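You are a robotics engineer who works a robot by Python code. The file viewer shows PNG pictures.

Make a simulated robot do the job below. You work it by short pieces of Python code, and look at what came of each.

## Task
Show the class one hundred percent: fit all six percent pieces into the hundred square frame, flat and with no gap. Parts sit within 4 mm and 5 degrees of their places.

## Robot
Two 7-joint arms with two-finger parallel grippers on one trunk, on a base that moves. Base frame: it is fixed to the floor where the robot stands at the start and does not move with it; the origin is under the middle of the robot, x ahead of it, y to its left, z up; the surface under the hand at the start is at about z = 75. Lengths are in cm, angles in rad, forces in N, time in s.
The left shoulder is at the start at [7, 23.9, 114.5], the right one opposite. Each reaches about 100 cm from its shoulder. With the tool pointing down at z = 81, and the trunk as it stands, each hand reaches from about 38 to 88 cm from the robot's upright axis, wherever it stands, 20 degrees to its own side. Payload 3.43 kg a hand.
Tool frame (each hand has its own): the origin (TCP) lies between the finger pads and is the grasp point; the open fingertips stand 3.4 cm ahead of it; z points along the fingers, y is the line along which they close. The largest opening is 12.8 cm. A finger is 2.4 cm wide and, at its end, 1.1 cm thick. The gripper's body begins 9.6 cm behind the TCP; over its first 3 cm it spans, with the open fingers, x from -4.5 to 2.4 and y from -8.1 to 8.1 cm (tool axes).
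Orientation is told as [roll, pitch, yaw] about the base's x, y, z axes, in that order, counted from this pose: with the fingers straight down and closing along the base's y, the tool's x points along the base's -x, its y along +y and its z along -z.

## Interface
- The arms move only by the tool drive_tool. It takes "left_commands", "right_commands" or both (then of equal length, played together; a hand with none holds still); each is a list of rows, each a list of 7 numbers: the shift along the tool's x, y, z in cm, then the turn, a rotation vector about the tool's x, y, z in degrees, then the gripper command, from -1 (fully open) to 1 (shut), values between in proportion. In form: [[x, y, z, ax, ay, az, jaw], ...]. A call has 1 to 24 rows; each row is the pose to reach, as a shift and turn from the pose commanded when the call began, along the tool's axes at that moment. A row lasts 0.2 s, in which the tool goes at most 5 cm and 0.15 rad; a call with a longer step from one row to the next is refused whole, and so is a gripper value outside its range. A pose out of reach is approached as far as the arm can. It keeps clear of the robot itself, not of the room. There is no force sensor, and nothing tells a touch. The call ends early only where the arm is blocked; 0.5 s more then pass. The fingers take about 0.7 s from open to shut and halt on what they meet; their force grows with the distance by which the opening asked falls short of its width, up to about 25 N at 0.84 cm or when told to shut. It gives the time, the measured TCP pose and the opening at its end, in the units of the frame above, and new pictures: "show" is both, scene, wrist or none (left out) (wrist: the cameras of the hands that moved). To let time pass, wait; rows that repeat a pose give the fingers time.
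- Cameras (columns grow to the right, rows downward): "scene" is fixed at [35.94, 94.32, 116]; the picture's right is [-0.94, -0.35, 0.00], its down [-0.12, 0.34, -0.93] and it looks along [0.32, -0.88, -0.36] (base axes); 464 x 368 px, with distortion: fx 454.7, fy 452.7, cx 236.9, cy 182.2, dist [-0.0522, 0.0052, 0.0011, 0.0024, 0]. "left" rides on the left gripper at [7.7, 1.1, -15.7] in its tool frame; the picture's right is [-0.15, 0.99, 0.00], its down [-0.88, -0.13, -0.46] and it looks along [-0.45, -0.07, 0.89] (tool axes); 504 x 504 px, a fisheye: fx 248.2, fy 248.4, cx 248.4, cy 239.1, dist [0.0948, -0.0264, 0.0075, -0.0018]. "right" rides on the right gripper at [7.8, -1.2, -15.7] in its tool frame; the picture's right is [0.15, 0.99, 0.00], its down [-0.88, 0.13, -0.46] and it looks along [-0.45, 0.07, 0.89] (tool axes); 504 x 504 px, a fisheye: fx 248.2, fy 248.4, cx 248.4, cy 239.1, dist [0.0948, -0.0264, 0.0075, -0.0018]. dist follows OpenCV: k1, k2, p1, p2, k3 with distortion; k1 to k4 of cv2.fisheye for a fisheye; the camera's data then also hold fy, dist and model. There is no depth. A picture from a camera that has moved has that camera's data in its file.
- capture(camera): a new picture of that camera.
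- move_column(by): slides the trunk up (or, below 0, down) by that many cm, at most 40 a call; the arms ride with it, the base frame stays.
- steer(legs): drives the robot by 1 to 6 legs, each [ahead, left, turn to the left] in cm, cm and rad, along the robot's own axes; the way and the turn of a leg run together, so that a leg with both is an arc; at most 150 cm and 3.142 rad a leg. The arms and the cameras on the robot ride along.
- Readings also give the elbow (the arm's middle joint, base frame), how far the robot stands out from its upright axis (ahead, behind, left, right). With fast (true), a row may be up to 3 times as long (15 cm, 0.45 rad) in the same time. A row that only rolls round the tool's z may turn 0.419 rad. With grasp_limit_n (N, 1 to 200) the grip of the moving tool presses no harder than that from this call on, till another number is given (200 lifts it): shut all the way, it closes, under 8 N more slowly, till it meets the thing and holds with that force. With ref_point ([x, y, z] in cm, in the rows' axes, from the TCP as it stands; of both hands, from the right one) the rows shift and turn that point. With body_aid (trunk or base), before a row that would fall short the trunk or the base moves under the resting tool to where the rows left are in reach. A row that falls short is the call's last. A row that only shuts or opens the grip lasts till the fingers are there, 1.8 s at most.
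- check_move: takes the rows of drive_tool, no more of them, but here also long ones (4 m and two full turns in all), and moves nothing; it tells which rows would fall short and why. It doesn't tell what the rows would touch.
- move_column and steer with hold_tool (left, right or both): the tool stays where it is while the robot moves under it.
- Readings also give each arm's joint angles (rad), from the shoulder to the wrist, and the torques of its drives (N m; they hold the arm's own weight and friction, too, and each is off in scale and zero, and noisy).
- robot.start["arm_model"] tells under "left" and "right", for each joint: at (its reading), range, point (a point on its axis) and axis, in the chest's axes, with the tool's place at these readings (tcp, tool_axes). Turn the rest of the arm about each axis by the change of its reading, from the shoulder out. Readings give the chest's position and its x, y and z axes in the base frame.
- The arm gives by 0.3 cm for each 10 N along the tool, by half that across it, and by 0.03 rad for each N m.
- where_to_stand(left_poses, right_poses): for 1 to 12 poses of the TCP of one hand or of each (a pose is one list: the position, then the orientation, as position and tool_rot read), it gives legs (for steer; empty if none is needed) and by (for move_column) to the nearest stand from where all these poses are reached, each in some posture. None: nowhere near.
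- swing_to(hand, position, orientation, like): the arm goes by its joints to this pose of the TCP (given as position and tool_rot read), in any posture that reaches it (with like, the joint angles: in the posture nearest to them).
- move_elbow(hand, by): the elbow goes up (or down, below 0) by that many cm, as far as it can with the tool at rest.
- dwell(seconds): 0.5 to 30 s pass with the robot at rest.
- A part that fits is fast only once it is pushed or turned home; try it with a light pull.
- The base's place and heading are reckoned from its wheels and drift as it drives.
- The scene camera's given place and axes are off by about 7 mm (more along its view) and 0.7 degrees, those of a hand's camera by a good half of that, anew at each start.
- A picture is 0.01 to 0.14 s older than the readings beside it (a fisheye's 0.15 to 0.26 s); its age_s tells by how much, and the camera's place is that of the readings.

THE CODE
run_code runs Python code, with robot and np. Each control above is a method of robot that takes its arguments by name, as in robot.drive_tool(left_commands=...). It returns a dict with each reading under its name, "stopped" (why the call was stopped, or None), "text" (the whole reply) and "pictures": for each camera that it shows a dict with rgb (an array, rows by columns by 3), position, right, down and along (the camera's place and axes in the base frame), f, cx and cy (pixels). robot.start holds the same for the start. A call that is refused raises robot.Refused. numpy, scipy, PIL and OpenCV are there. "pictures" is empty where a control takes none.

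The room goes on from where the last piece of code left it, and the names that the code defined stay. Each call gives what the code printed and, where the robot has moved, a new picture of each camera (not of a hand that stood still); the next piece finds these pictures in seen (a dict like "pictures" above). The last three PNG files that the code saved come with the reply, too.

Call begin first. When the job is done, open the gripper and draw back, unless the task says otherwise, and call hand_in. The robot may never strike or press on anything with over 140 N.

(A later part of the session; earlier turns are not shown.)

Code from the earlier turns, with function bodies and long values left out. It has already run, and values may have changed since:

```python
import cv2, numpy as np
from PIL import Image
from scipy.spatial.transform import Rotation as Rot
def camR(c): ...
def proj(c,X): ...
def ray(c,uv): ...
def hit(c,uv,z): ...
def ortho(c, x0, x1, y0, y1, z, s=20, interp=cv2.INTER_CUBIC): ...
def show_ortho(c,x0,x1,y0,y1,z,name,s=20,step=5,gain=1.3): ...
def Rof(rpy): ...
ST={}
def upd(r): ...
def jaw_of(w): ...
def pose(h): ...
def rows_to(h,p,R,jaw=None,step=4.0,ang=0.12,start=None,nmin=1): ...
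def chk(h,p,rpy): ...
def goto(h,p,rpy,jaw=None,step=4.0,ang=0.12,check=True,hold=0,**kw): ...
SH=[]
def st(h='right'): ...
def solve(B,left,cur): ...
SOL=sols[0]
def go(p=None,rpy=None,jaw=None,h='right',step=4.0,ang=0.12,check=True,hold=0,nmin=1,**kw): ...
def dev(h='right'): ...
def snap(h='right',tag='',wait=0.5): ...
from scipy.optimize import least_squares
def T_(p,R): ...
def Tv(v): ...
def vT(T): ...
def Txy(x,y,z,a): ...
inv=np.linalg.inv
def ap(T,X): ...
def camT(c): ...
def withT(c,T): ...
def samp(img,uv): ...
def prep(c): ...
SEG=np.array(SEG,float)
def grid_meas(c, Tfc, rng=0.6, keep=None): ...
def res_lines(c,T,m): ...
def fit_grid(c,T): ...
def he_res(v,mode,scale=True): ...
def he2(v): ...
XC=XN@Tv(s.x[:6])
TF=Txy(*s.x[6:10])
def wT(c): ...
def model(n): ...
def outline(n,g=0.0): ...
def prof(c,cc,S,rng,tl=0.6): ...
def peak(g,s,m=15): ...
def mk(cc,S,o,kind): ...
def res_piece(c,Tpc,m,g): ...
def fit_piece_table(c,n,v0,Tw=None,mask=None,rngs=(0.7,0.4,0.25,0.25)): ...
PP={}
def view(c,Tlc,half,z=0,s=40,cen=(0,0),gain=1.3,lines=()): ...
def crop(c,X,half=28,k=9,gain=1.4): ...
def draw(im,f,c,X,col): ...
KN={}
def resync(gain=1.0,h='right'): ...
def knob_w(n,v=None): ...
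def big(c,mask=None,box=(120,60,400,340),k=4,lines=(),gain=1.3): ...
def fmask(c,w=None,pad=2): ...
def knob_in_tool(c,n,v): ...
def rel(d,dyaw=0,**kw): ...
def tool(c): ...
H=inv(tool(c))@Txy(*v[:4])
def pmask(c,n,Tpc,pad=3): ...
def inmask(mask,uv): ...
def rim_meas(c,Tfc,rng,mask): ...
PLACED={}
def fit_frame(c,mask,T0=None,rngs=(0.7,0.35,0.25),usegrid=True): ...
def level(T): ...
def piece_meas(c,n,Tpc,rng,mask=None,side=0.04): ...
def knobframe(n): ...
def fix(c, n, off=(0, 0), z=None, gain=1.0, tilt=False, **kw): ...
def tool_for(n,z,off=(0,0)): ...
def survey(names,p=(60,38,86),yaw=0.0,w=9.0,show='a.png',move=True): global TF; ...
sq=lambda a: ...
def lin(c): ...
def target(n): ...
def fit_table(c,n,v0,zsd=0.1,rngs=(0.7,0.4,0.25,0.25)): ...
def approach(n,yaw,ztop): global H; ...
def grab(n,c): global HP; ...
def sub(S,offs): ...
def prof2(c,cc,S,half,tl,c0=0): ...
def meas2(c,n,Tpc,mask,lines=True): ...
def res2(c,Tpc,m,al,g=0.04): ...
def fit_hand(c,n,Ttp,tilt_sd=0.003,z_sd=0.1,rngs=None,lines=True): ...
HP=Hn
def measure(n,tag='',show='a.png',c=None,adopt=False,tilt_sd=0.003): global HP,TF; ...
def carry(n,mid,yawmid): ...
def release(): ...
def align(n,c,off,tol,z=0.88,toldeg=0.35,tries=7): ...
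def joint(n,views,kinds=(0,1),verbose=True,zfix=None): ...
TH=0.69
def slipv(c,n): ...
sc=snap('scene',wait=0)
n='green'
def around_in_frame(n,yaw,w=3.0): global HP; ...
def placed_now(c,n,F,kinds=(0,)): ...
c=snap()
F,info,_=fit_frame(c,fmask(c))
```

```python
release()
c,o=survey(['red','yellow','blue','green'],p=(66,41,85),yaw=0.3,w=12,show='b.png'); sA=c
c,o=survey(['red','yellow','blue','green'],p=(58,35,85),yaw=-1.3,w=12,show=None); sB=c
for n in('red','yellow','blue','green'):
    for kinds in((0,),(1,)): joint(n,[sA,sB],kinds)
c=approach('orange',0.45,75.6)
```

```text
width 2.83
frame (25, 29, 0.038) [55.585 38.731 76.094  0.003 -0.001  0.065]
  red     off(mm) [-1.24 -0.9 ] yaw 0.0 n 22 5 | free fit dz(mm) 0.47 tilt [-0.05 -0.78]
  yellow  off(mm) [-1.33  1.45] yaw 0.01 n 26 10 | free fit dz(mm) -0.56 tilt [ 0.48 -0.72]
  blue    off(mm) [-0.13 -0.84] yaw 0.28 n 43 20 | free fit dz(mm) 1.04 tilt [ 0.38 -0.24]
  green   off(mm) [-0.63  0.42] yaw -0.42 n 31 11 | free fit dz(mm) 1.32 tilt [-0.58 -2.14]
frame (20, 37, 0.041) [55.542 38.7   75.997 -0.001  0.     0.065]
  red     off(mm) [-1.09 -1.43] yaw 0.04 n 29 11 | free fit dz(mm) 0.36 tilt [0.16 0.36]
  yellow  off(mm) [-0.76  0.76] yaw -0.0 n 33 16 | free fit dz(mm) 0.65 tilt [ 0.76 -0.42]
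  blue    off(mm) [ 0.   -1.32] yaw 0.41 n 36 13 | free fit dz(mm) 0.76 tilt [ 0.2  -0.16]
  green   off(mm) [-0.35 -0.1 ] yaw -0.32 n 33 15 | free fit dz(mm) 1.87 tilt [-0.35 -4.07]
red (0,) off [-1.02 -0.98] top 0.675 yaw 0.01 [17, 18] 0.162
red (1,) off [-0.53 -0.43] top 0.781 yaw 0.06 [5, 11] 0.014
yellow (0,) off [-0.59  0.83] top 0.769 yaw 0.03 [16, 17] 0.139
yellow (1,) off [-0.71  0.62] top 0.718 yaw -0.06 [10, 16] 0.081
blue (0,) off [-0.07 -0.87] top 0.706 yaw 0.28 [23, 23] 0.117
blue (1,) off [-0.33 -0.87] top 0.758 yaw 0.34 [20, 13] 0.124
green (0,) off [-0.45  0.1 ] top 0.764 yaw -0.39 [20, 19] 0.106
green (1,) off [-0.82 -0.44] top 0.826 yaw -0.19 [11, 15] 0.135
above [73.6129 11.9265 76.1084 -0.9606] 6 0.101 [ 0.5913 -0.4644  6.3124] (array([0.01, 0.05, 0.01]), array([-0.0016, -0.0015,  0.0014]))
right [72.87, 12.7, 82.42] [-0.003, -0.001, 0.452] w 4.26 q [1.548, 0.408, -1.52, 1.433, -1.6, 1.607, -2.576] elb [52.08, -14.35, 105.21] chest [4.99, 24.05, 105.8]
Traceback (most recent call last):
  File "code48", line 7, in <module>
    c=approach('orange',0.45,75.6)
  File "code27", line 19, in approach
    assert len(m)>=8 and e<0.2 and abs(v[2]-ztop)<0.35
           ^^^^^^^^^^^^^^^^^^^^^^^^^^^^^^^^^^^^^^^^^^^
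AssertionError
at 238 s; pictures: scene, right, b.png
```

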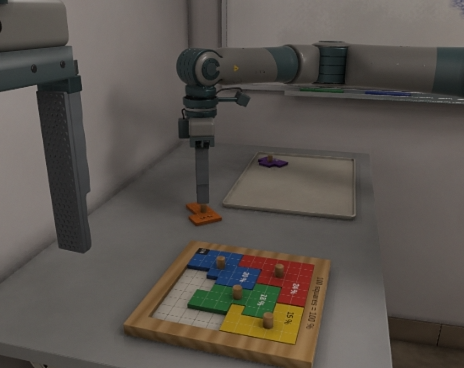

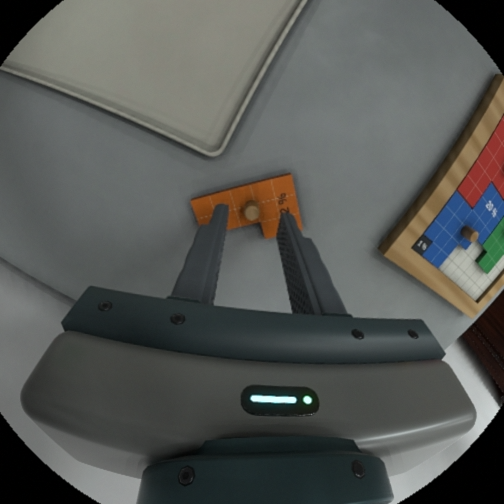

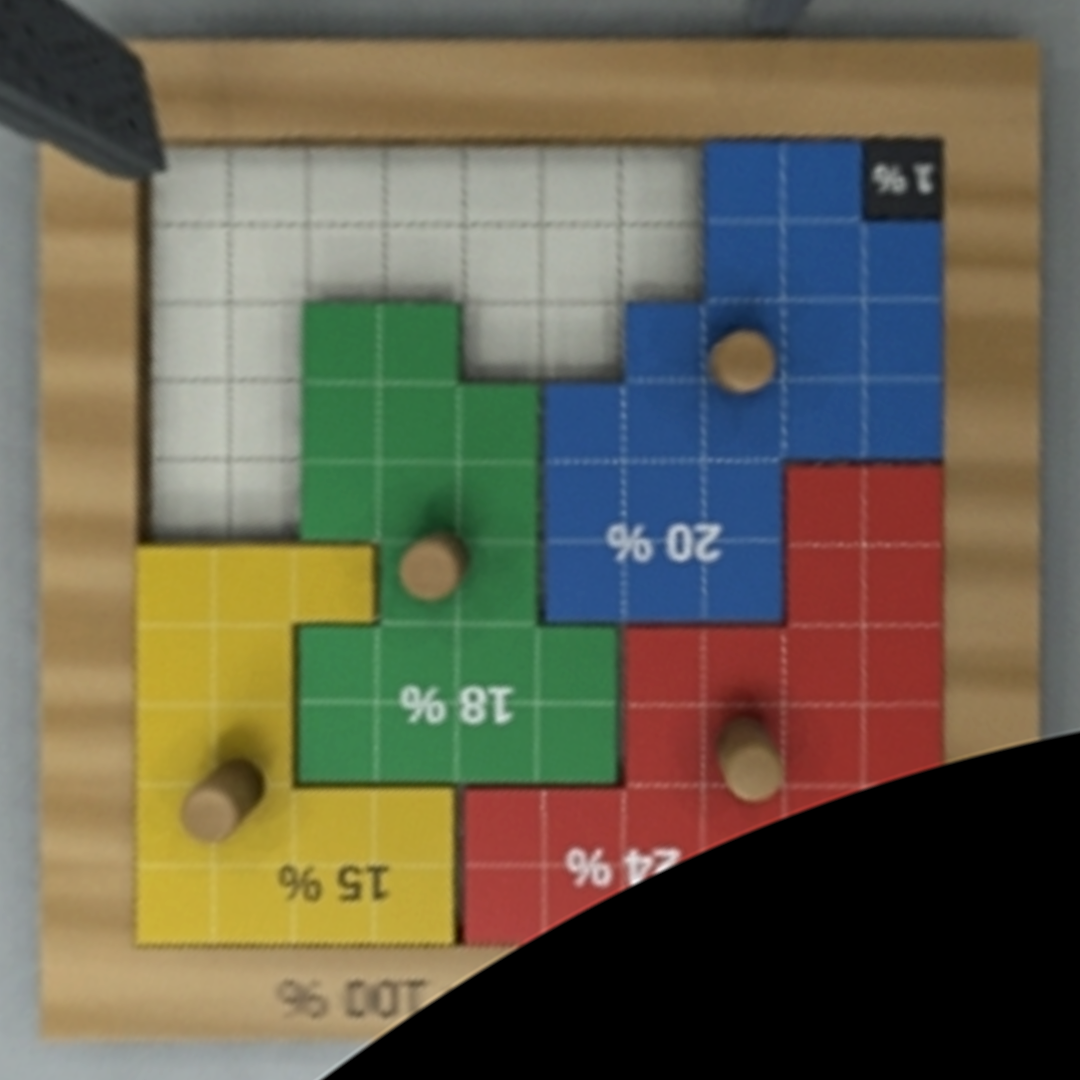

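```python
for n,o_,a in(('red',(-0.085,-0.085),0.0),('yellow',(-0.065,0.07),0),('blue',(-0.01,-0.085),0.3),('green',(-0.05,0.0),-0.35)): PLACED[n]=T_([o_[0],o_[1],0],np.eye(3))@target(n)@Txy(0,0,0,np.radians(a))
def fit_table(c,n,v0,zsd=0.1,rngs=None):
    T=inv(tool(c))@Txy(*v0[:4])
    T=fit_hand(c,n,T,z_sd=zsd,rngs='fine')[0]
    T,dv,nm,e,sd=fit_hand(c,n,T,z_sd=zsd,rngs='fine'); W=tool(c)@T
    return np.r_[W[:3,3],np.arctan2(W[1,0],W[0,0])],c['hm'],e
c=SH[-1]; n='orange'; v,m,e=fit_table(c,n,PP[n]); print(PP[n],v,len(m),e,knob_in_tool(c,n,v))
Image.fromarray(big(c,None,box=(150,100,370,320),lines=[(inv(Txy(*v))@wT(c),outline(n,0.05),(0,255,255))])).save('a.png')
```

```text
[73.9066 12.8011 75.6    -0.7167] [73.826  12.7586 75.5869 -0.7175] 45 0.047778386851978875 [ 0.139  -0.0437  6.8331]
at 238 s; pictures: a.png
```

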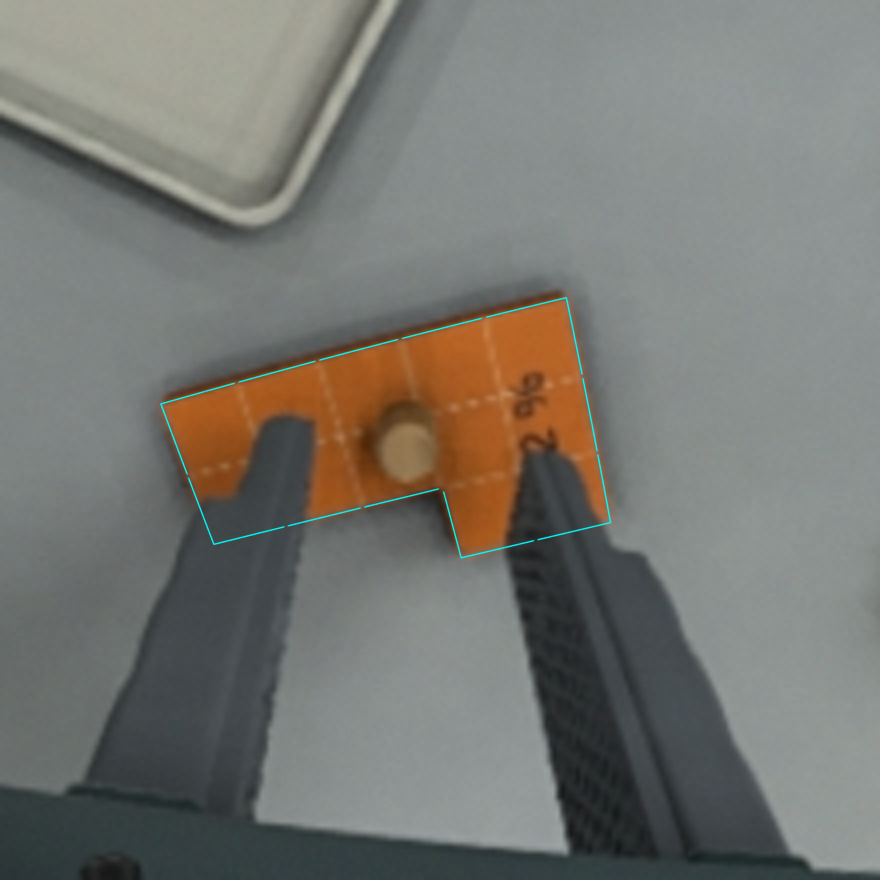

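```python
PP['orange']=v
_fit_hand=fit_hand
def fit_hand(c,n,Ttp,tilt_sd=0.003,z_sd=0.1,rngs='fine',lines=True): return _fit_hand(c,n,Ttp,tilt_sd,z_sd,'fine',lines)
k=knob_w('orange')
go([k[0],k[1],86],step=2)
for y in(-1.2,-2.6): go([k[0],k[1],86],[0,0,y]); 
st()
c=approach('orange',-3.93,75.6); st()
```

```text
right [72.79, 12.59, 85.91] [0.003, 0.004, -2.602] w 4.06 q [1.607, 0.414, -1.513, 1.44, -1.555, 1.642, 0.483] elb [52.19, -14.35, 106.93] chest [4.94, 24.04, 105.42]
above [73.7369 12.7196 75.5348 -0.7171] 52 0.075 [0.0534 0.0241 6.9354] (array([-0.09,  0.02,  0.05]), array([-0.001 , -0.002 , -0.0001]))
right [72.65, 12.61, 82.47] [-0.001, 0.003, 2.353] w 4.06 q [1.56, 0.414, -1.531, 1.445, -1.592, 1.602, 1.815] elb [51.99, -14.57, 105.32] chest [4.94, 24.05, 105.42]
around [73.7474 12.8051 75.5126 -0.7168] 44 0.094 [ 0.0167 -0.0535  3.8675] (array([-0.14,  0.08, -0.01]), array([-0.001 , -0.002 , -0.0001]))
right [72.64, 12.61, 79.38] [-0.001, 0.003, 2.353] w 4.06 q [1.52, 0.415, -1.546, 1.445, -1.623, 1.566, 1.813] elb [52.04, -14.27, 103.65] chest [4.94, 24.05, 105.42]
at 253 s; pictures: scene, right, a.png
```

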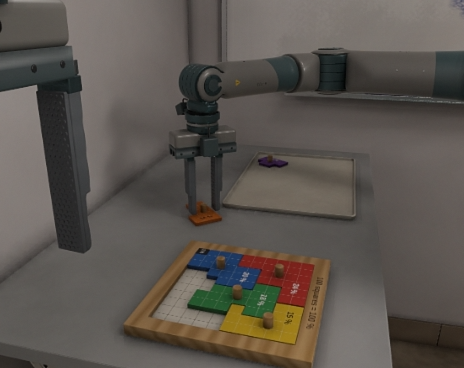

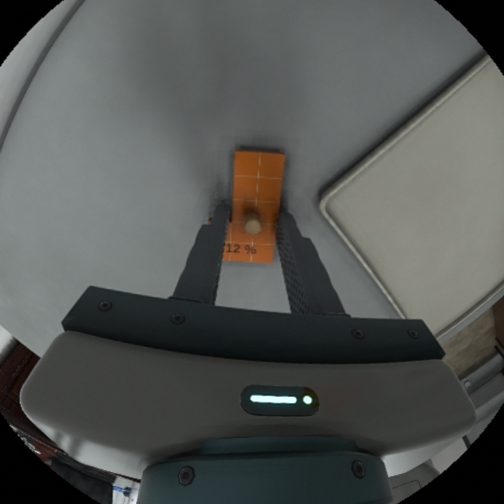

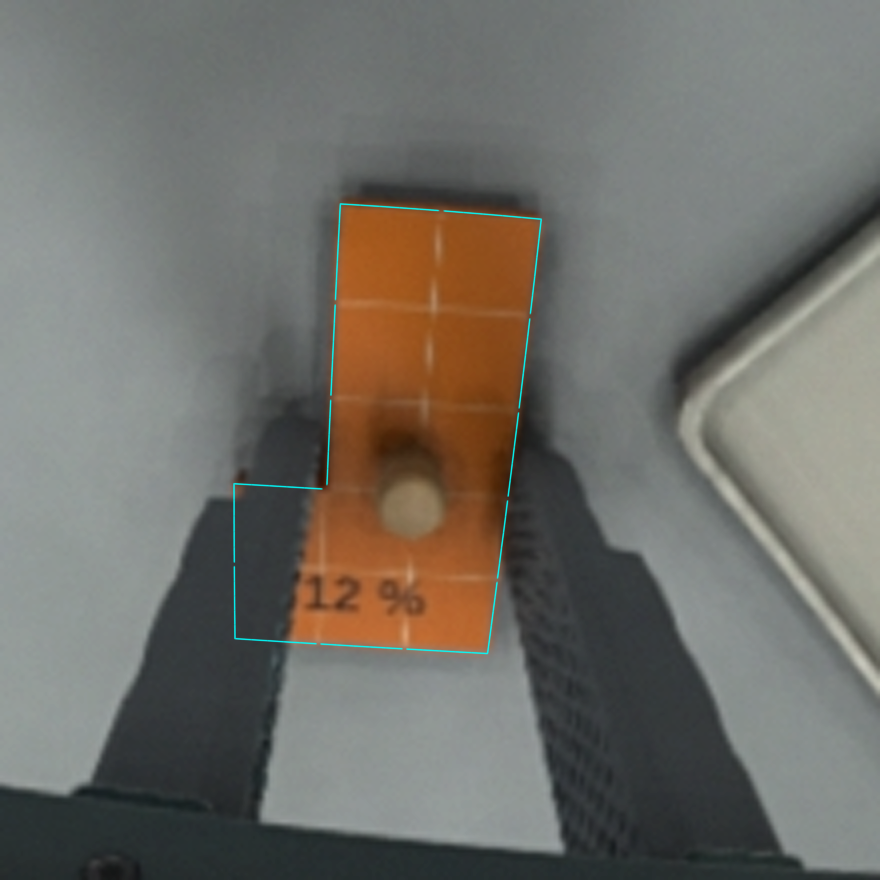

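```python
def grab2(n):
    global HP
    H0=H.copy(); H0[1,3]-=ap(H0,[*KN[n],0])[1]
    go(jaw=1.0,hold=3,grasp_limit_n=18); print('width',ST['right_width'])
    assert 1.0<ST['right_width']<1.6
    rel([0,0,5],step=1.0); c=snap(tag=n+' lift'); st()
    T=H0
    for i in range(2):
        T2,dv,nm,e,sd=fit_hand(c,n,T,tilt_sd=0.002,z_sd=0.04); print('held',dv,nm,e,sd)
        HP=T2
        if i==0: T=T@knobframe(n)@Tv(dv*[1,1,0,0,0,1])@inv(knobframe(n))
    print('free',fit_hand(c,n,T,tilt_sd=0.03,z_sd=0.2)[1:])
    Image.fromarray(big(c,None,box=(150,100,370,320),lines=[(inv(HP)@XC,outline(n,0.05),(0,255,255))])).save('b.png')
    return c
c=grab2('orange')
```

```text
width 1.28
right [72.57, 12.47, 84.32] [0.005, 0.002, 2.353] w 1.28 q [1.583, 0.414, -1.515, 1.442, -1.571, 1.634, 1.812] elb [51.9, -14.45, 105.98] chest [4.94, 24.05, 105.42]
held [-0.0375 -0.0265 -0.0086 -0.0002  0.0002 -0.0058] 32 0.08214949186375178 [0.0092 0.0072 0.0234 0.0013 0.0013 0.0021]
held [ 0.     -0.     -0.0086 -0.0002  0.0002  0.    ] 32 0.08215131619905977 [0.0092 0.0072 0.0234 0.0013 0.0013 0.0021]
free (array([-0.0042,  0.0063,  0.0092, -0.0295,  0.017 , -0.0005]), 32, np.float64(0.04533539028659847), array([0.0122, 0.0087, 0.0509, 0.0164, 0.0148, 0.0022]))
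at 256 s; pictures: scene, right, b.png
```

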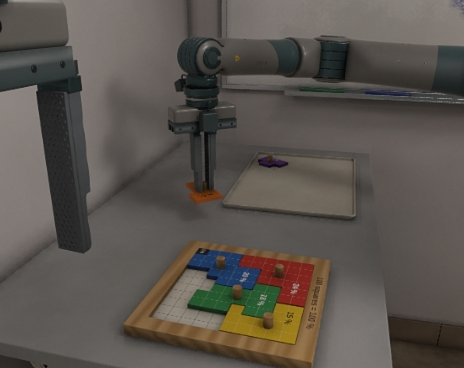

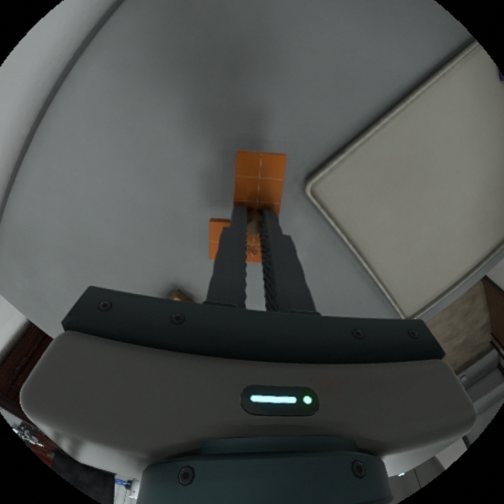

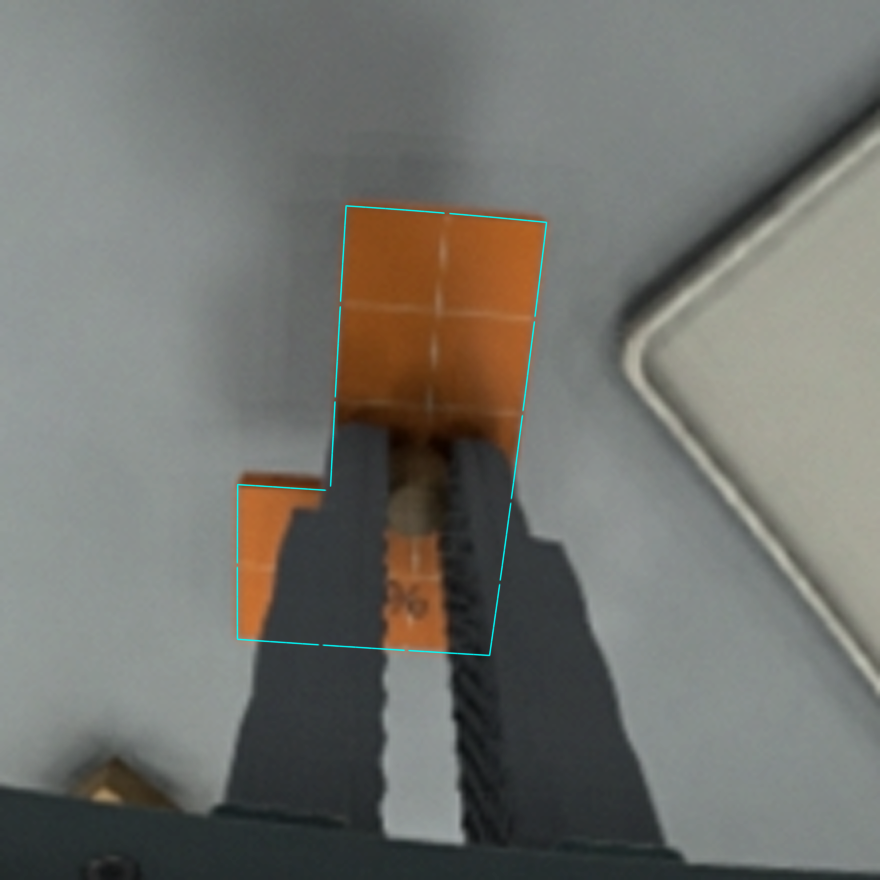

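```python
_fit_frame=fit_frame
def fit_frame(c,mask,T0=None,rngs=(0.7,0.35,0.25),usegrid=True,pieces=True):
    F,info,sd=_fit_frame(c,mask,T0,rngs,usegrid)
    if not pieces or not USEP: return F,info,sd
    Tw=wT(c); F0=TF if T0 is None else T0; v=vT(inv(F0)@F); gm=mask.copy()
    for n,Tp in PLACED.items(): gm|=pmask(c,n,inv(Tp)@inv(F)@Tw)
    for it in range(2):
        T=inv(F0@Tv(v))@Tw; ms=[rim_meas(c,T,0.25,mask)]
        uv=proj(withT(c,T),SEG[:,0][:,None]+np.array([[a,b,0] for a in(-.6,0,.6) for b in(-.6,0,.6)]))
        keep=np.array([not inmask(gm,u) for u in uv])
        if keep.any(): ms.append(grid_meas(c,T,0.25,keep))
        npl=0
        for n,Tp in PLACED.items():
            Tl=T_([0,0,0.04],np.eye(3))@Tp; m=piece_meas(c,n,inv(Tl)@T,0.2,mask); m=m[m[:,10]==0][:,:7].copy()
            m[:,:3]=ap(Tl,m[:,:3]); ms.append(m); npl+=len(m)
        m=np.concatenate(ms)
        s=least_squares(lambda v:np.r_[res_lines(c,inv(F0@Tv(v))@Tw,m),0.15*v[2]/0.15,0.15*v[3:5]/0.003],v,loss='cauchy',f_scale=0.3); v=s.x
    F2=F0@Tv(v)
    return F2,(*info[:2],npl,round(float(np.median(np.abs(s.fun[:-3]))),3),np.round(vT(inv(F)@F2)[:3]*10,2).tolist()),sd
USEP=True
def measure(n,tag='',show='a.png',c=None,adopt=False):
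    global TF
    c=snap(tag=n+' '+tag) if c is None else c
    Hn,dv,nm,e,sd=fit_hand(c,n,HP,tilt_sd=0.003,z_sd=0.05)
    mask=fmask(c)|pmask(c,n,inv(HP)@XC)
    F,info,sdf=fit_frame(c,mask); TF=level(F); tg=target(n)
    Tfp=inv(F)@tool(c)@HP
    err=Tfp[:3,3]-tg[:3,3]; rv=Rot.from_matrix(Tfp[:3,:3]@tg[:3,:3].T).as_rotvec()
    print(f'[{n} {tag}] err(mm)',np.round(err*10,2),'rot(deg)',np.round(np.degrees(rv),2),'| slip',np.round(dv[:3]*10,2),np.round(np.degrees(dv[3:]),2),nm,round(e,2),'| frame',info,np.round(vT(F),3),'| dev',dev()[0])
    c['F']=F; c['Hn']=Hn; c['Tfp']=Tfp; c['err']=err; c['rv']=rv
    if show:
        Tfc=inv(F)@wT(c); cen=tg[:2,3]
        o=ap(Tfp,outline(n,0.05).reshape(-1,3))[:,:2].reshape(-1,2,2)
        Image.fromarray(view(c,Tfc,8.5,z=TH,s=58,cen=cen,gain=1.15,lines=[(sq(12.475),(255,0,255))]+([] if err[2]<0.3 else [(o,(0,255,255))]))).save(show)
    return c
go([72,13,87],[0,0,-3.93],step=2)
go([68,22,87],[0,0,-2.6],step=3)
c=carry('orange',(64,34),-1.3)
```

```text
right [60.72, 46.86, 83.68] [-0.001, 0.004, 0.003] w 1.28 q [1.571, -0.257, -1.52, 1.171, -1.59, 1.616, -1.723] elb [52.15, 13.94, 105.83] chest [5.04, 24.21, 105.78]
[orange hover] err(mm) [ 0.67 -0.71 30.79] rot(deg) [-0.14 -0.01  0.24] | slip [ 0.05 -0.02  0.11] [-0.03 -0.    0.18] 30 0.06 | frame (8, 28, 83, 0.1, [0.19, -0.11, 0.06]) [55.495 38.788 76.011  0.003  0.001  0.065] | dev [0.03 0.01 0.11]
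at 268 s; pictures: scene, right, a.png
```

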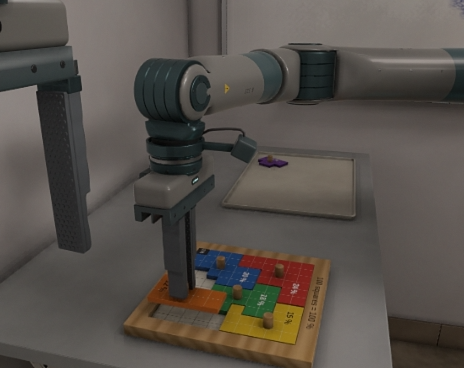

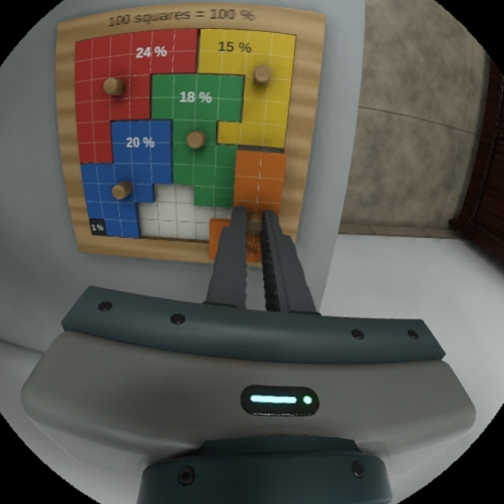

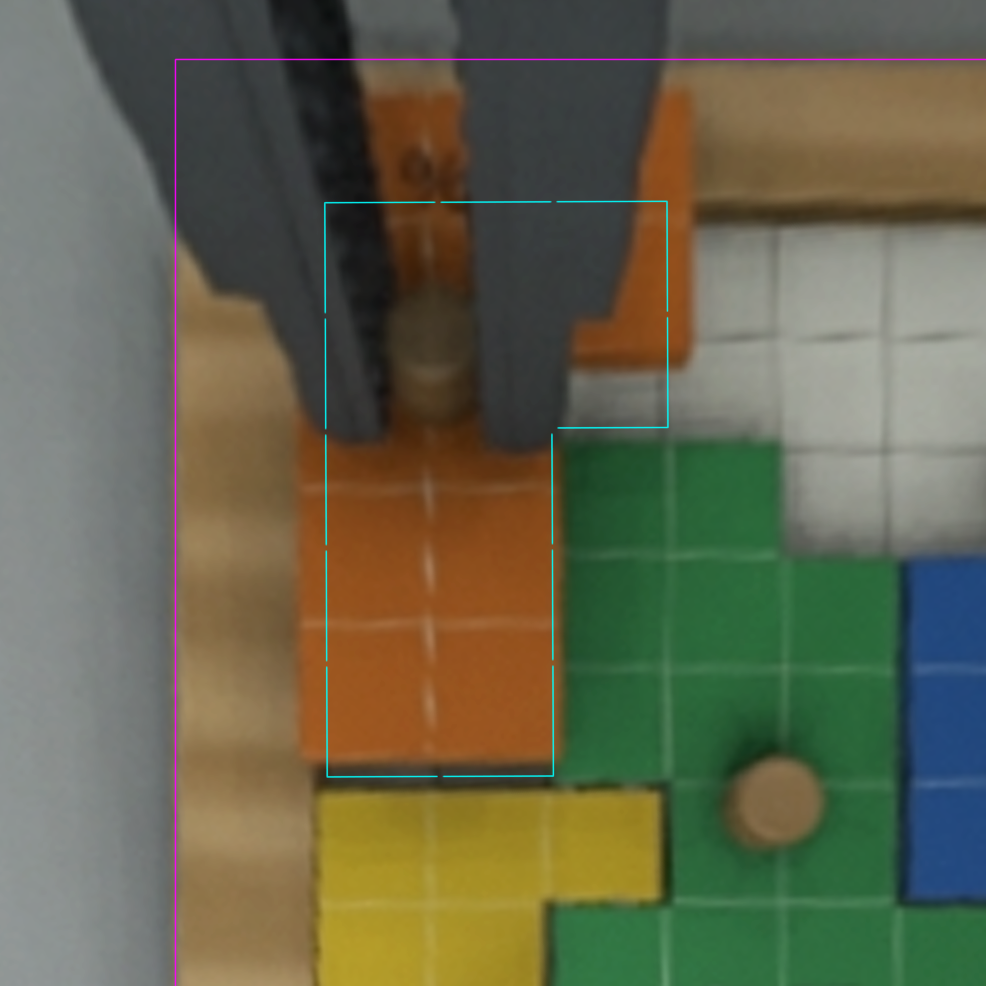

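```python
c,ok=align('orange',c,(-0.03,0.005),(0.045,0.035),z=0.88,toldeg=0.3); print(ok)
if ok:
    rel([0,0,0.48-c['err'][2]],step=0.12); c=measure('orange','enter'); print(slipv(c,'orange'))
```

```text
[orange align0] err(mm) [-0.75  0.89  8.15] rot(deg) [-0.17  0.01 -0.28] | slip [0.02 0.02 0.11] [-0.03 -0.02  0.17] 27 0.07 | frame (8, 26, 81, 0.136, [0.19, -0.1, 0.1]) [55.561 38.772 75.967  0.001  0.001  0.066] | dev [ 0.04  0.09 -0.01]
[orange align1] err(mm) [-0.68  0.17  8.88] rot(deg) [-0.23  0.09  0.21] | slip [-0.01  0.    0.05] [-0.02 -0.01  0.18] 27 0.06 | frame (7, 26, 81, 0.13, [0.12, -0.09, 0.13]) [55.54  38.722 76.043  0.001  0.001  0.064] | dev [0.01 0.02 0.07]
True
[orange enter] err(mm) [-0.73  0.6   4.25] rot(deg) [-0.27  0.13  0.18] | slip [0.02 0.02 0.09] [-0.03 -0.01  0.17] 27 0.06 | frame (8, 25, 81, 0.136, [0.1, -0.14, 0.17]) [55.434 38.788 76.088  0.002 -0.     0.065] | dev [-0.11  0.13  0.07]
[ 0.06  0.09  0.14 -1.19 -0.13  0.13]
at 273 s; pictures: scene, right, a.png
```

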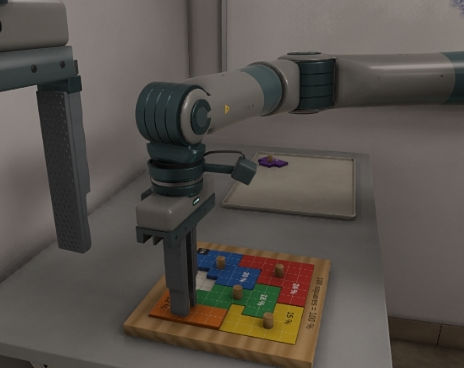

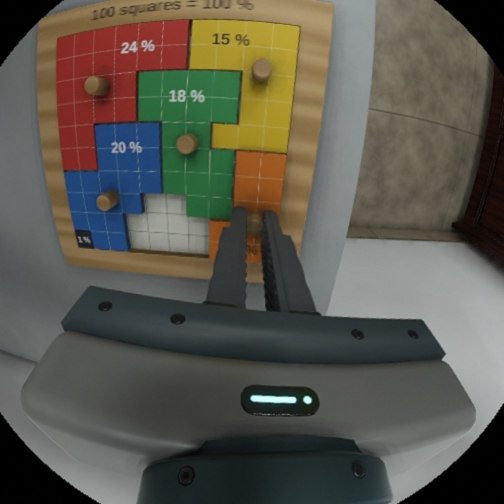

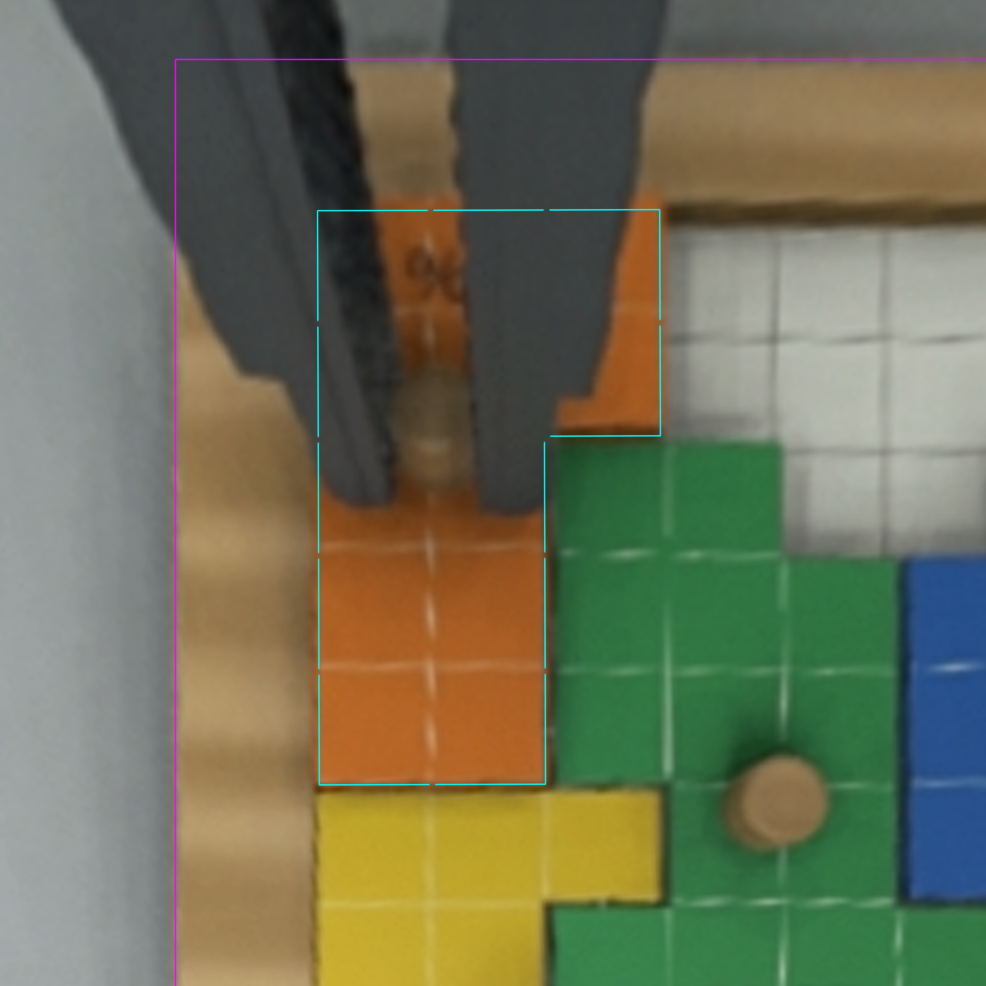

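```python
fix(c,'orange',off=(-0.02,0.05),z=0.2,step=0.1,gain=0.7); c=measure('orange','lower')
fix(c,'orange',off=(-0.02,0.05),z=0.04,step=0.1,gain=0.6); c=measure('orange','lower2')
```

```text
[orange lower] err(mm) [ 0.   -0.06  2.75] rot(deg) [-0.28  0.13  0.2 ] | slip [-0.05  0.01 -0.12] [-0.02  0.01  0.14] 27 0.04 | frame (7, 25, 80, 0.121, [0.1, -0.14, 0.15]) [55.534 38.67  75.966  0.002 -0.     0.065] | dev [ 0.03 -0.04  0.02]
[orange lower2] err(mm) [-0.19 -0.28  0.31] rot(deg) [-0.31  0.12 -0.33] | slip [-0.07  0.01 -0.17] [-0.01  0.01  0.17] 27 0.07 | frame (8, 25, 80, 0.112, [0.05, -0.15, 0.2]) [55.652 38.647 75.946  0.003  0.     0.067] | dev [ 0.14 -0.11 -0.  ]
at 275 s; pictures: scene, right, a.png
```

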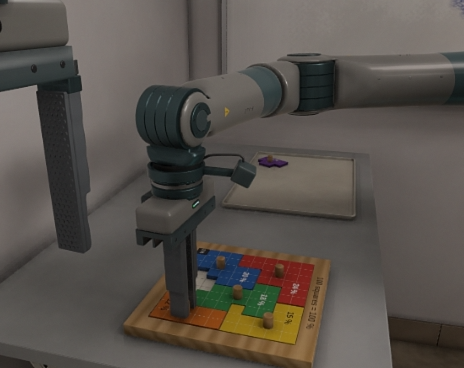

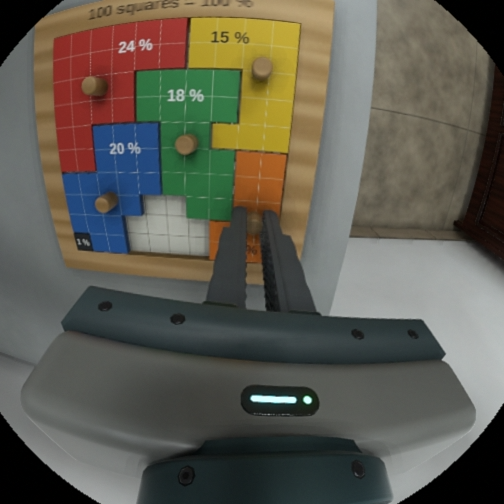

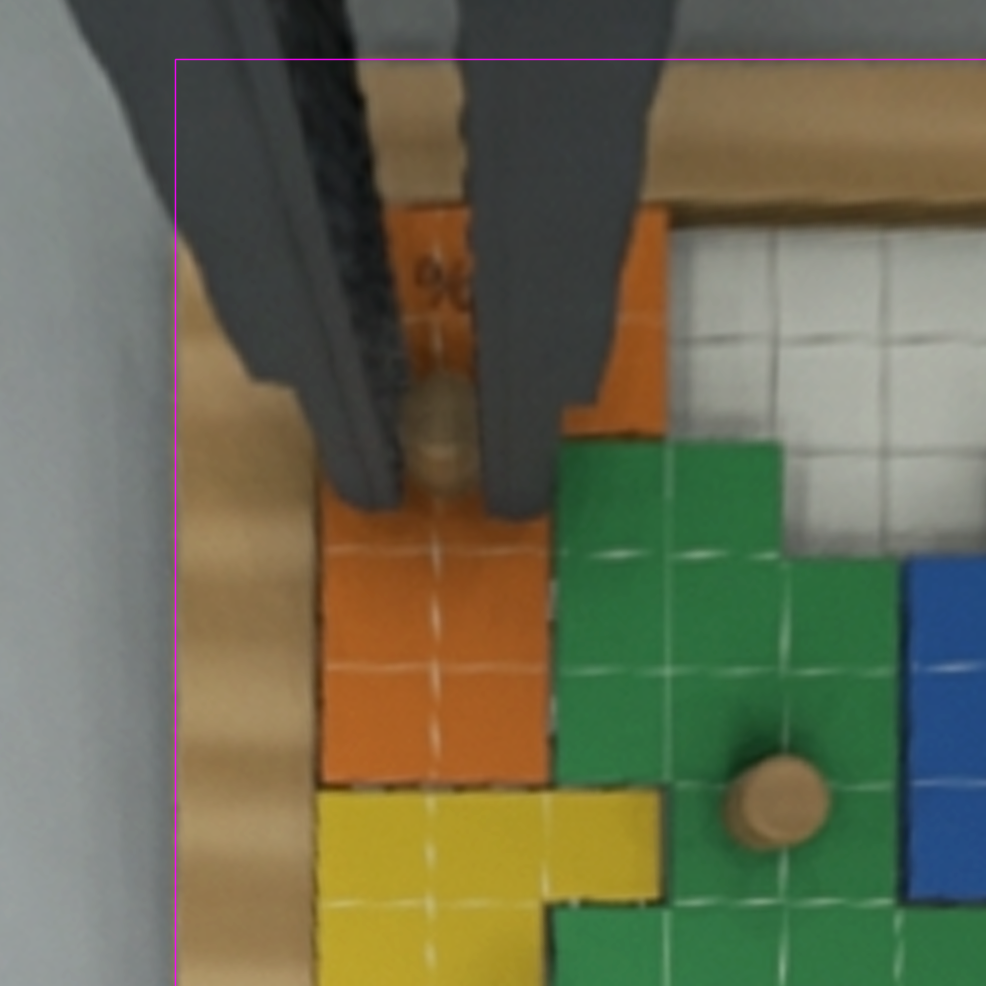

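```python
fix(c,'orange',off=(-0.02,0.05),z=0.04,step=0.1,gain=0.9,nmin=2); c=measure('orange','left')
release()
c,o=survey(['red','yellow','blue','green','orange'],p=(67,39.5,84.5),yaw=0.25,w=12.5,show='b.png'); sC=c
sc=snap('scene',wait=0); Image.fromarray(big(sc,box=(115,225,345,368),k=6)).save('c.png')
```

```text
[orange left] err(mm) [-0.12  0.38  0.34] rot(deg) [-0.37  0.14  0.17] | slip [-0.03  0.01 -0.  ] [-0.02 -0.    0.22] 26 0.07 | frame (8, 25, 80, 0.131, [0.12, -0.18, 0.17]) [55.47  38.786 76.007  0.003 -0.001  0.064] | dev [-0.02  0.02  0.06]
width 2.8
frame (9, 27, 85, 0.109, [-0.15, 0.12, 0.1]) [55.478 38.744 76.07   0.001 -0.002  0.067]
  red     off(mm) [-1.16 -0.92] yaw -0.01 n 21 5 | free fit dz(mm) 0.71 tilt [ 0.01 -0.84]
  yellow  off(mm) [-1.29  1.46] yaw 0.01 n 25 9 | free fit dz(mm) -0.52 tilt [ 0.39 -0.69]
  blue    off(mm) [-0.06 -0.97] yaw 0.22 n 43 20 | free fit dz(mm) 0.77 tilt [ 0.48 -0.26]
  green   off(mm) [-0.74  0.26] yaw -0.29 n 28 9 | free fit dz(mm) 1.71 tilt [-0.02 -1.15]
  orange  off(mm) [-0.13  0.89] yaw 0.02 n 18 6 | free fit dz(mm) 0.28 tilt [ 1.  -0.1]
at 281 s; pictures: scene, right, a.png, b.png, c.png
```

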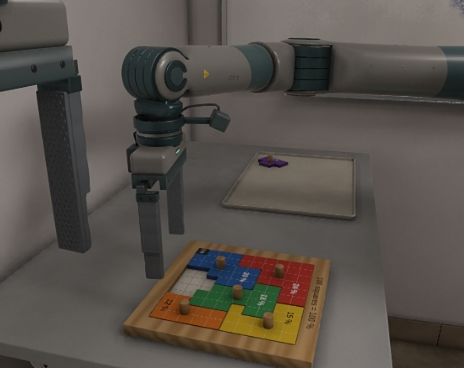

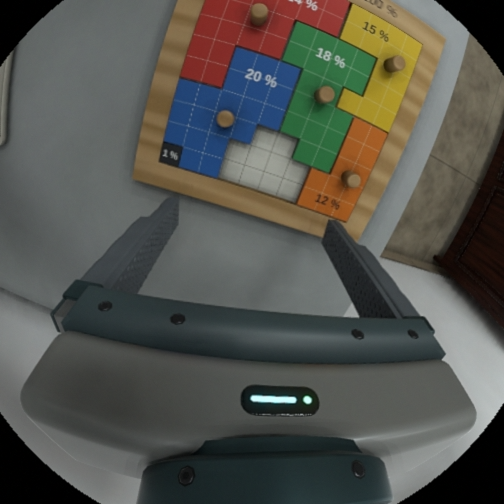

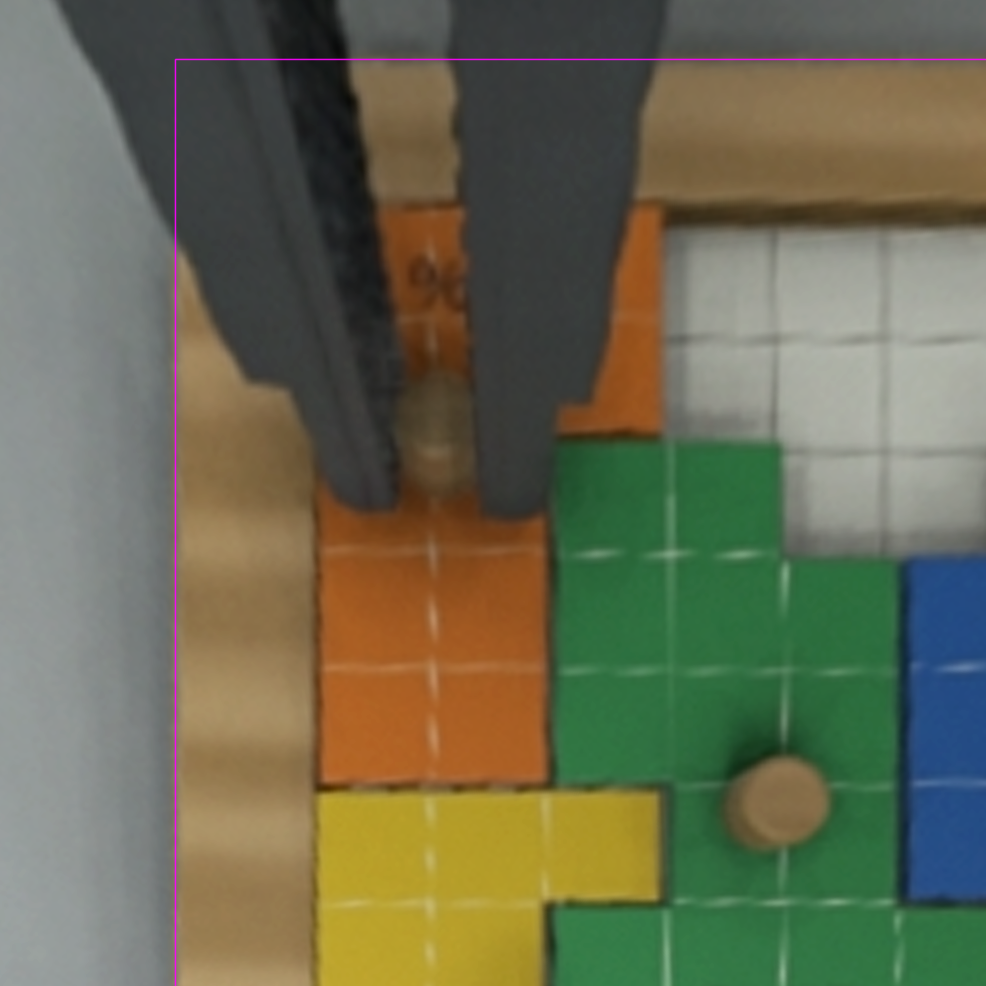

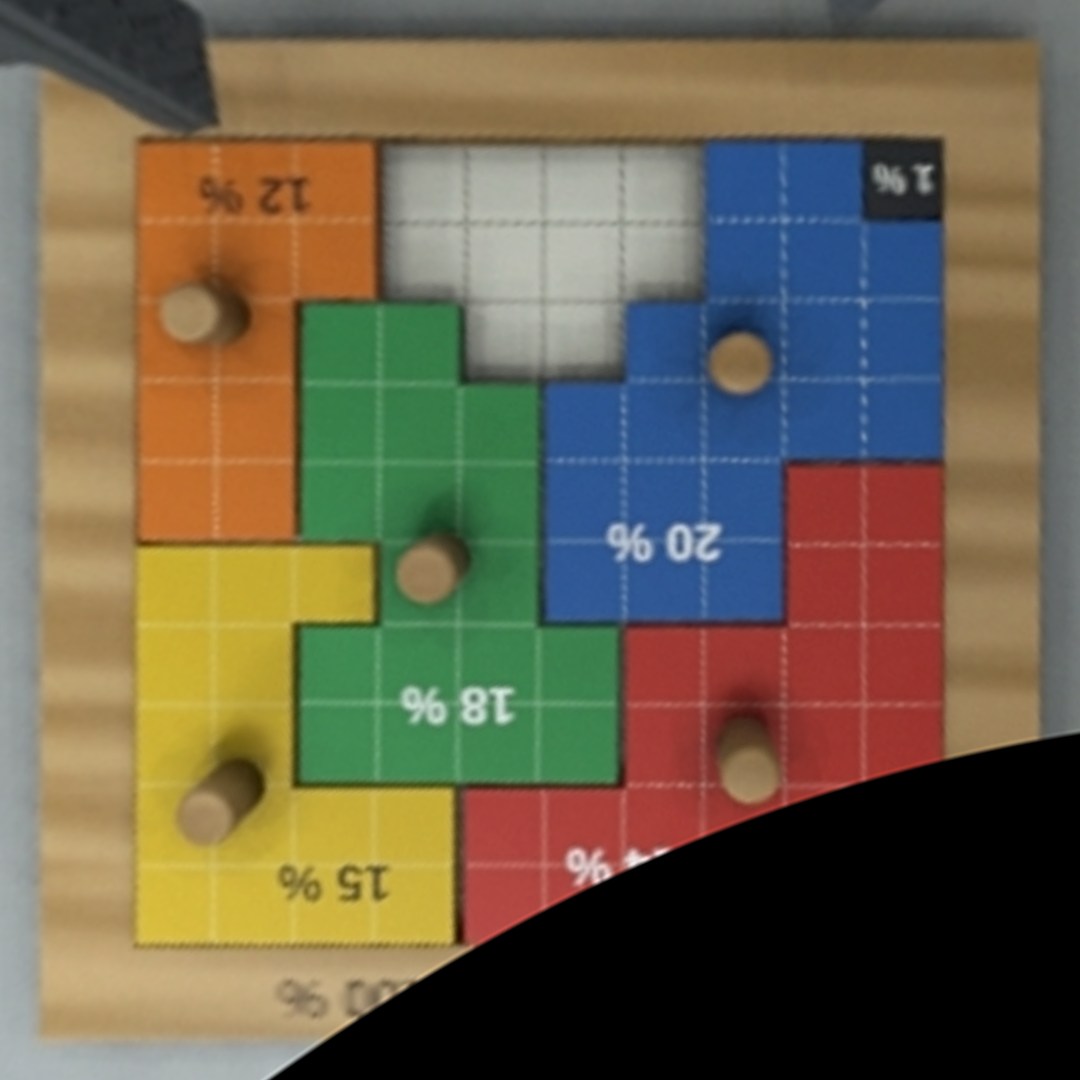

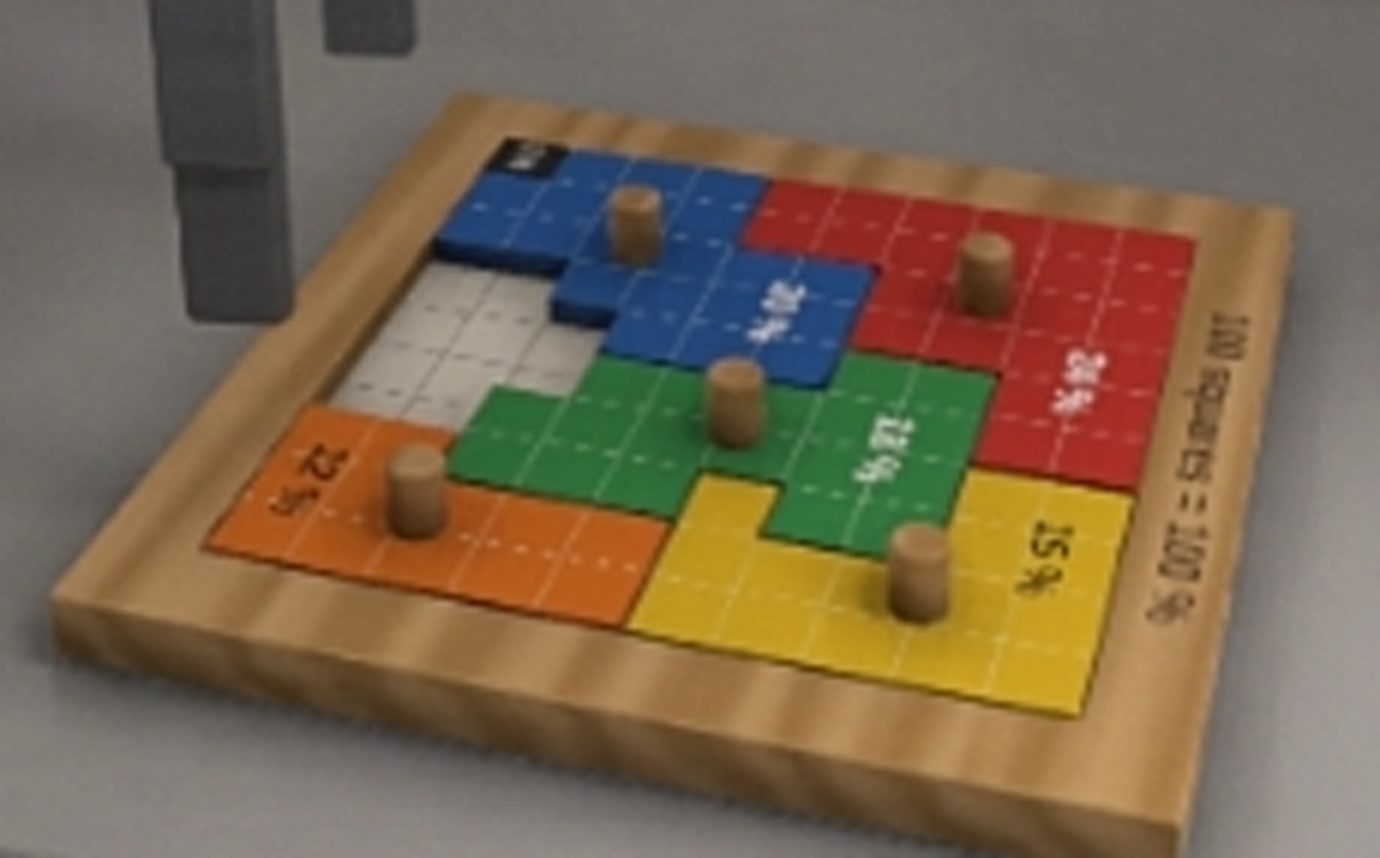

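```python
for n,o_,a in(('red',(-0.085,-0.085),0.0),('yellow',(-0.065,0.07),0),('blue',(-0.01,-0.09),0.27),('green',(-0.055,0.0),-0.32),('orange',(-0.015,0.055),0.1)): PLACED[n]=T_([o_[0],o_[1],0],np.eye(3))@target(n)@Txy(0,0,0,np.radians(a))
go([66,36,87],[0,0,0],jaw=jaw_of(4),step=2); go([66,5,87],[0,0,-1.0],step=3.5)
c=approach('purple',-2.035,75.85); st()
```

```text
above [ 68.6913 -25.3721  75.8879  -0.3991] 28 0.076 [-0.269  -0.21    6.8222] (array([ 0.08, -0.05,  0.04]), array([-0.0019, -0.0006,  0.0021]))
right [69.04, -24.78, 82.71] [0.002, -0.002, -2.032] w 4.05 q [1.497, 1.019, -1.452, 1.433, -1.62, 1.618, -0.703] elb [36.4, -34.89, 105.0] chest [5.03, 24.03, 106.4]
around [ 68.6504 -25.3031  75.8204  -0.4041] 22 0.081 [ 0.0777 -0.1212  3.8692] (array([ 0.11, -0.09, -0.06]), array([-0.0019, -0.0006,  0.0021]))
right [68.77, -24.99, 79.69] [0.002, -0.002, -2.032] w 4.05 q [1.45, 1.026, -1.461, 1.433, -1.637, 1.566, -0.709] elb [36.09, -34.95, 103.77] chest [5.03, 24.03, 106.4]
at 291 s; pictures: scene, right, a.png
```

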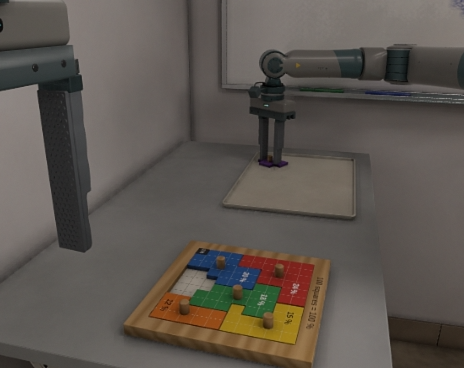

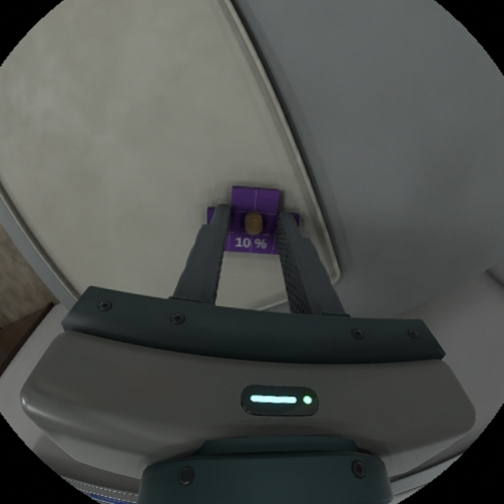

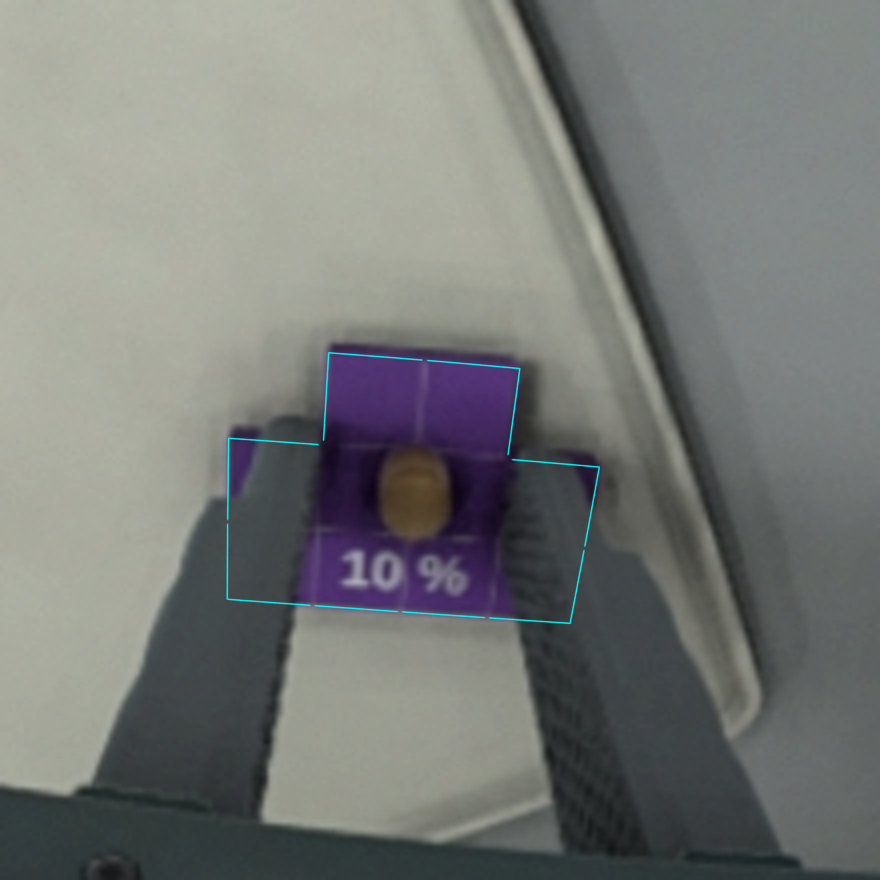

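```python
c=grab2('purple')
c=carry('purple',(65,8),-1.0)
```

```text
width 1.31
right [68.76, -24.97, 84.81] [-0.001, -0.005, -2.035] w 1.31 q [1.52, 1.025, -1.431, 1.436, -1.611, 1.663, -0.705] elb [36.47, -35.11, 105.49] chest [5.03, 24.03, 106.4]
held [-0.0944 -1.3718  0.0013 -0.      0.      0.0044] 8 0.0336772833283242 [0.0344 5.6089 0.0267 0.0013 0.0013 0.0055]
Traceback (most recent call last):
  File "code57", line 2, in <module>
    c=grab2('purple')
  File "code51", line 10, in grab2
    T2,dv,nm,e,sd=fit_hand(c,n,T,tilt_sd=0.002,z_sd=0.04); print('held',dv,nm,e,sd)
                  ~~~~~~~~^^^^^^^^^^^^^^^^^^^^^^^^^^^^^^^
  File "code50", line 4, in fit_hand
    def fit_hand(c,n,Ttp,tilt_sd=0.003,z_sd=0.1,rngs='fine',lines=True): return _fit_hand(c,n,Ttp,tilt_sd,z_sd,'fine',lines)
                                                                                ~~~~~~~~~^^^^^^^^^^^^^^^^^^^^^^^^^^^^^^^^^^^
  File "code29", line 42, in fit_hand
    sd=np.sqrt(np.diag(inv(s.jac.T@s.jac)))*0.2; c['hm']=m; c['hr']=s.fun[:len(m)]
                       ~~~^^^^^^^^^^^^^^^
numpy.linalg.LinAlgError: Singular matrix
at 295 s; pictures: scene, right
```

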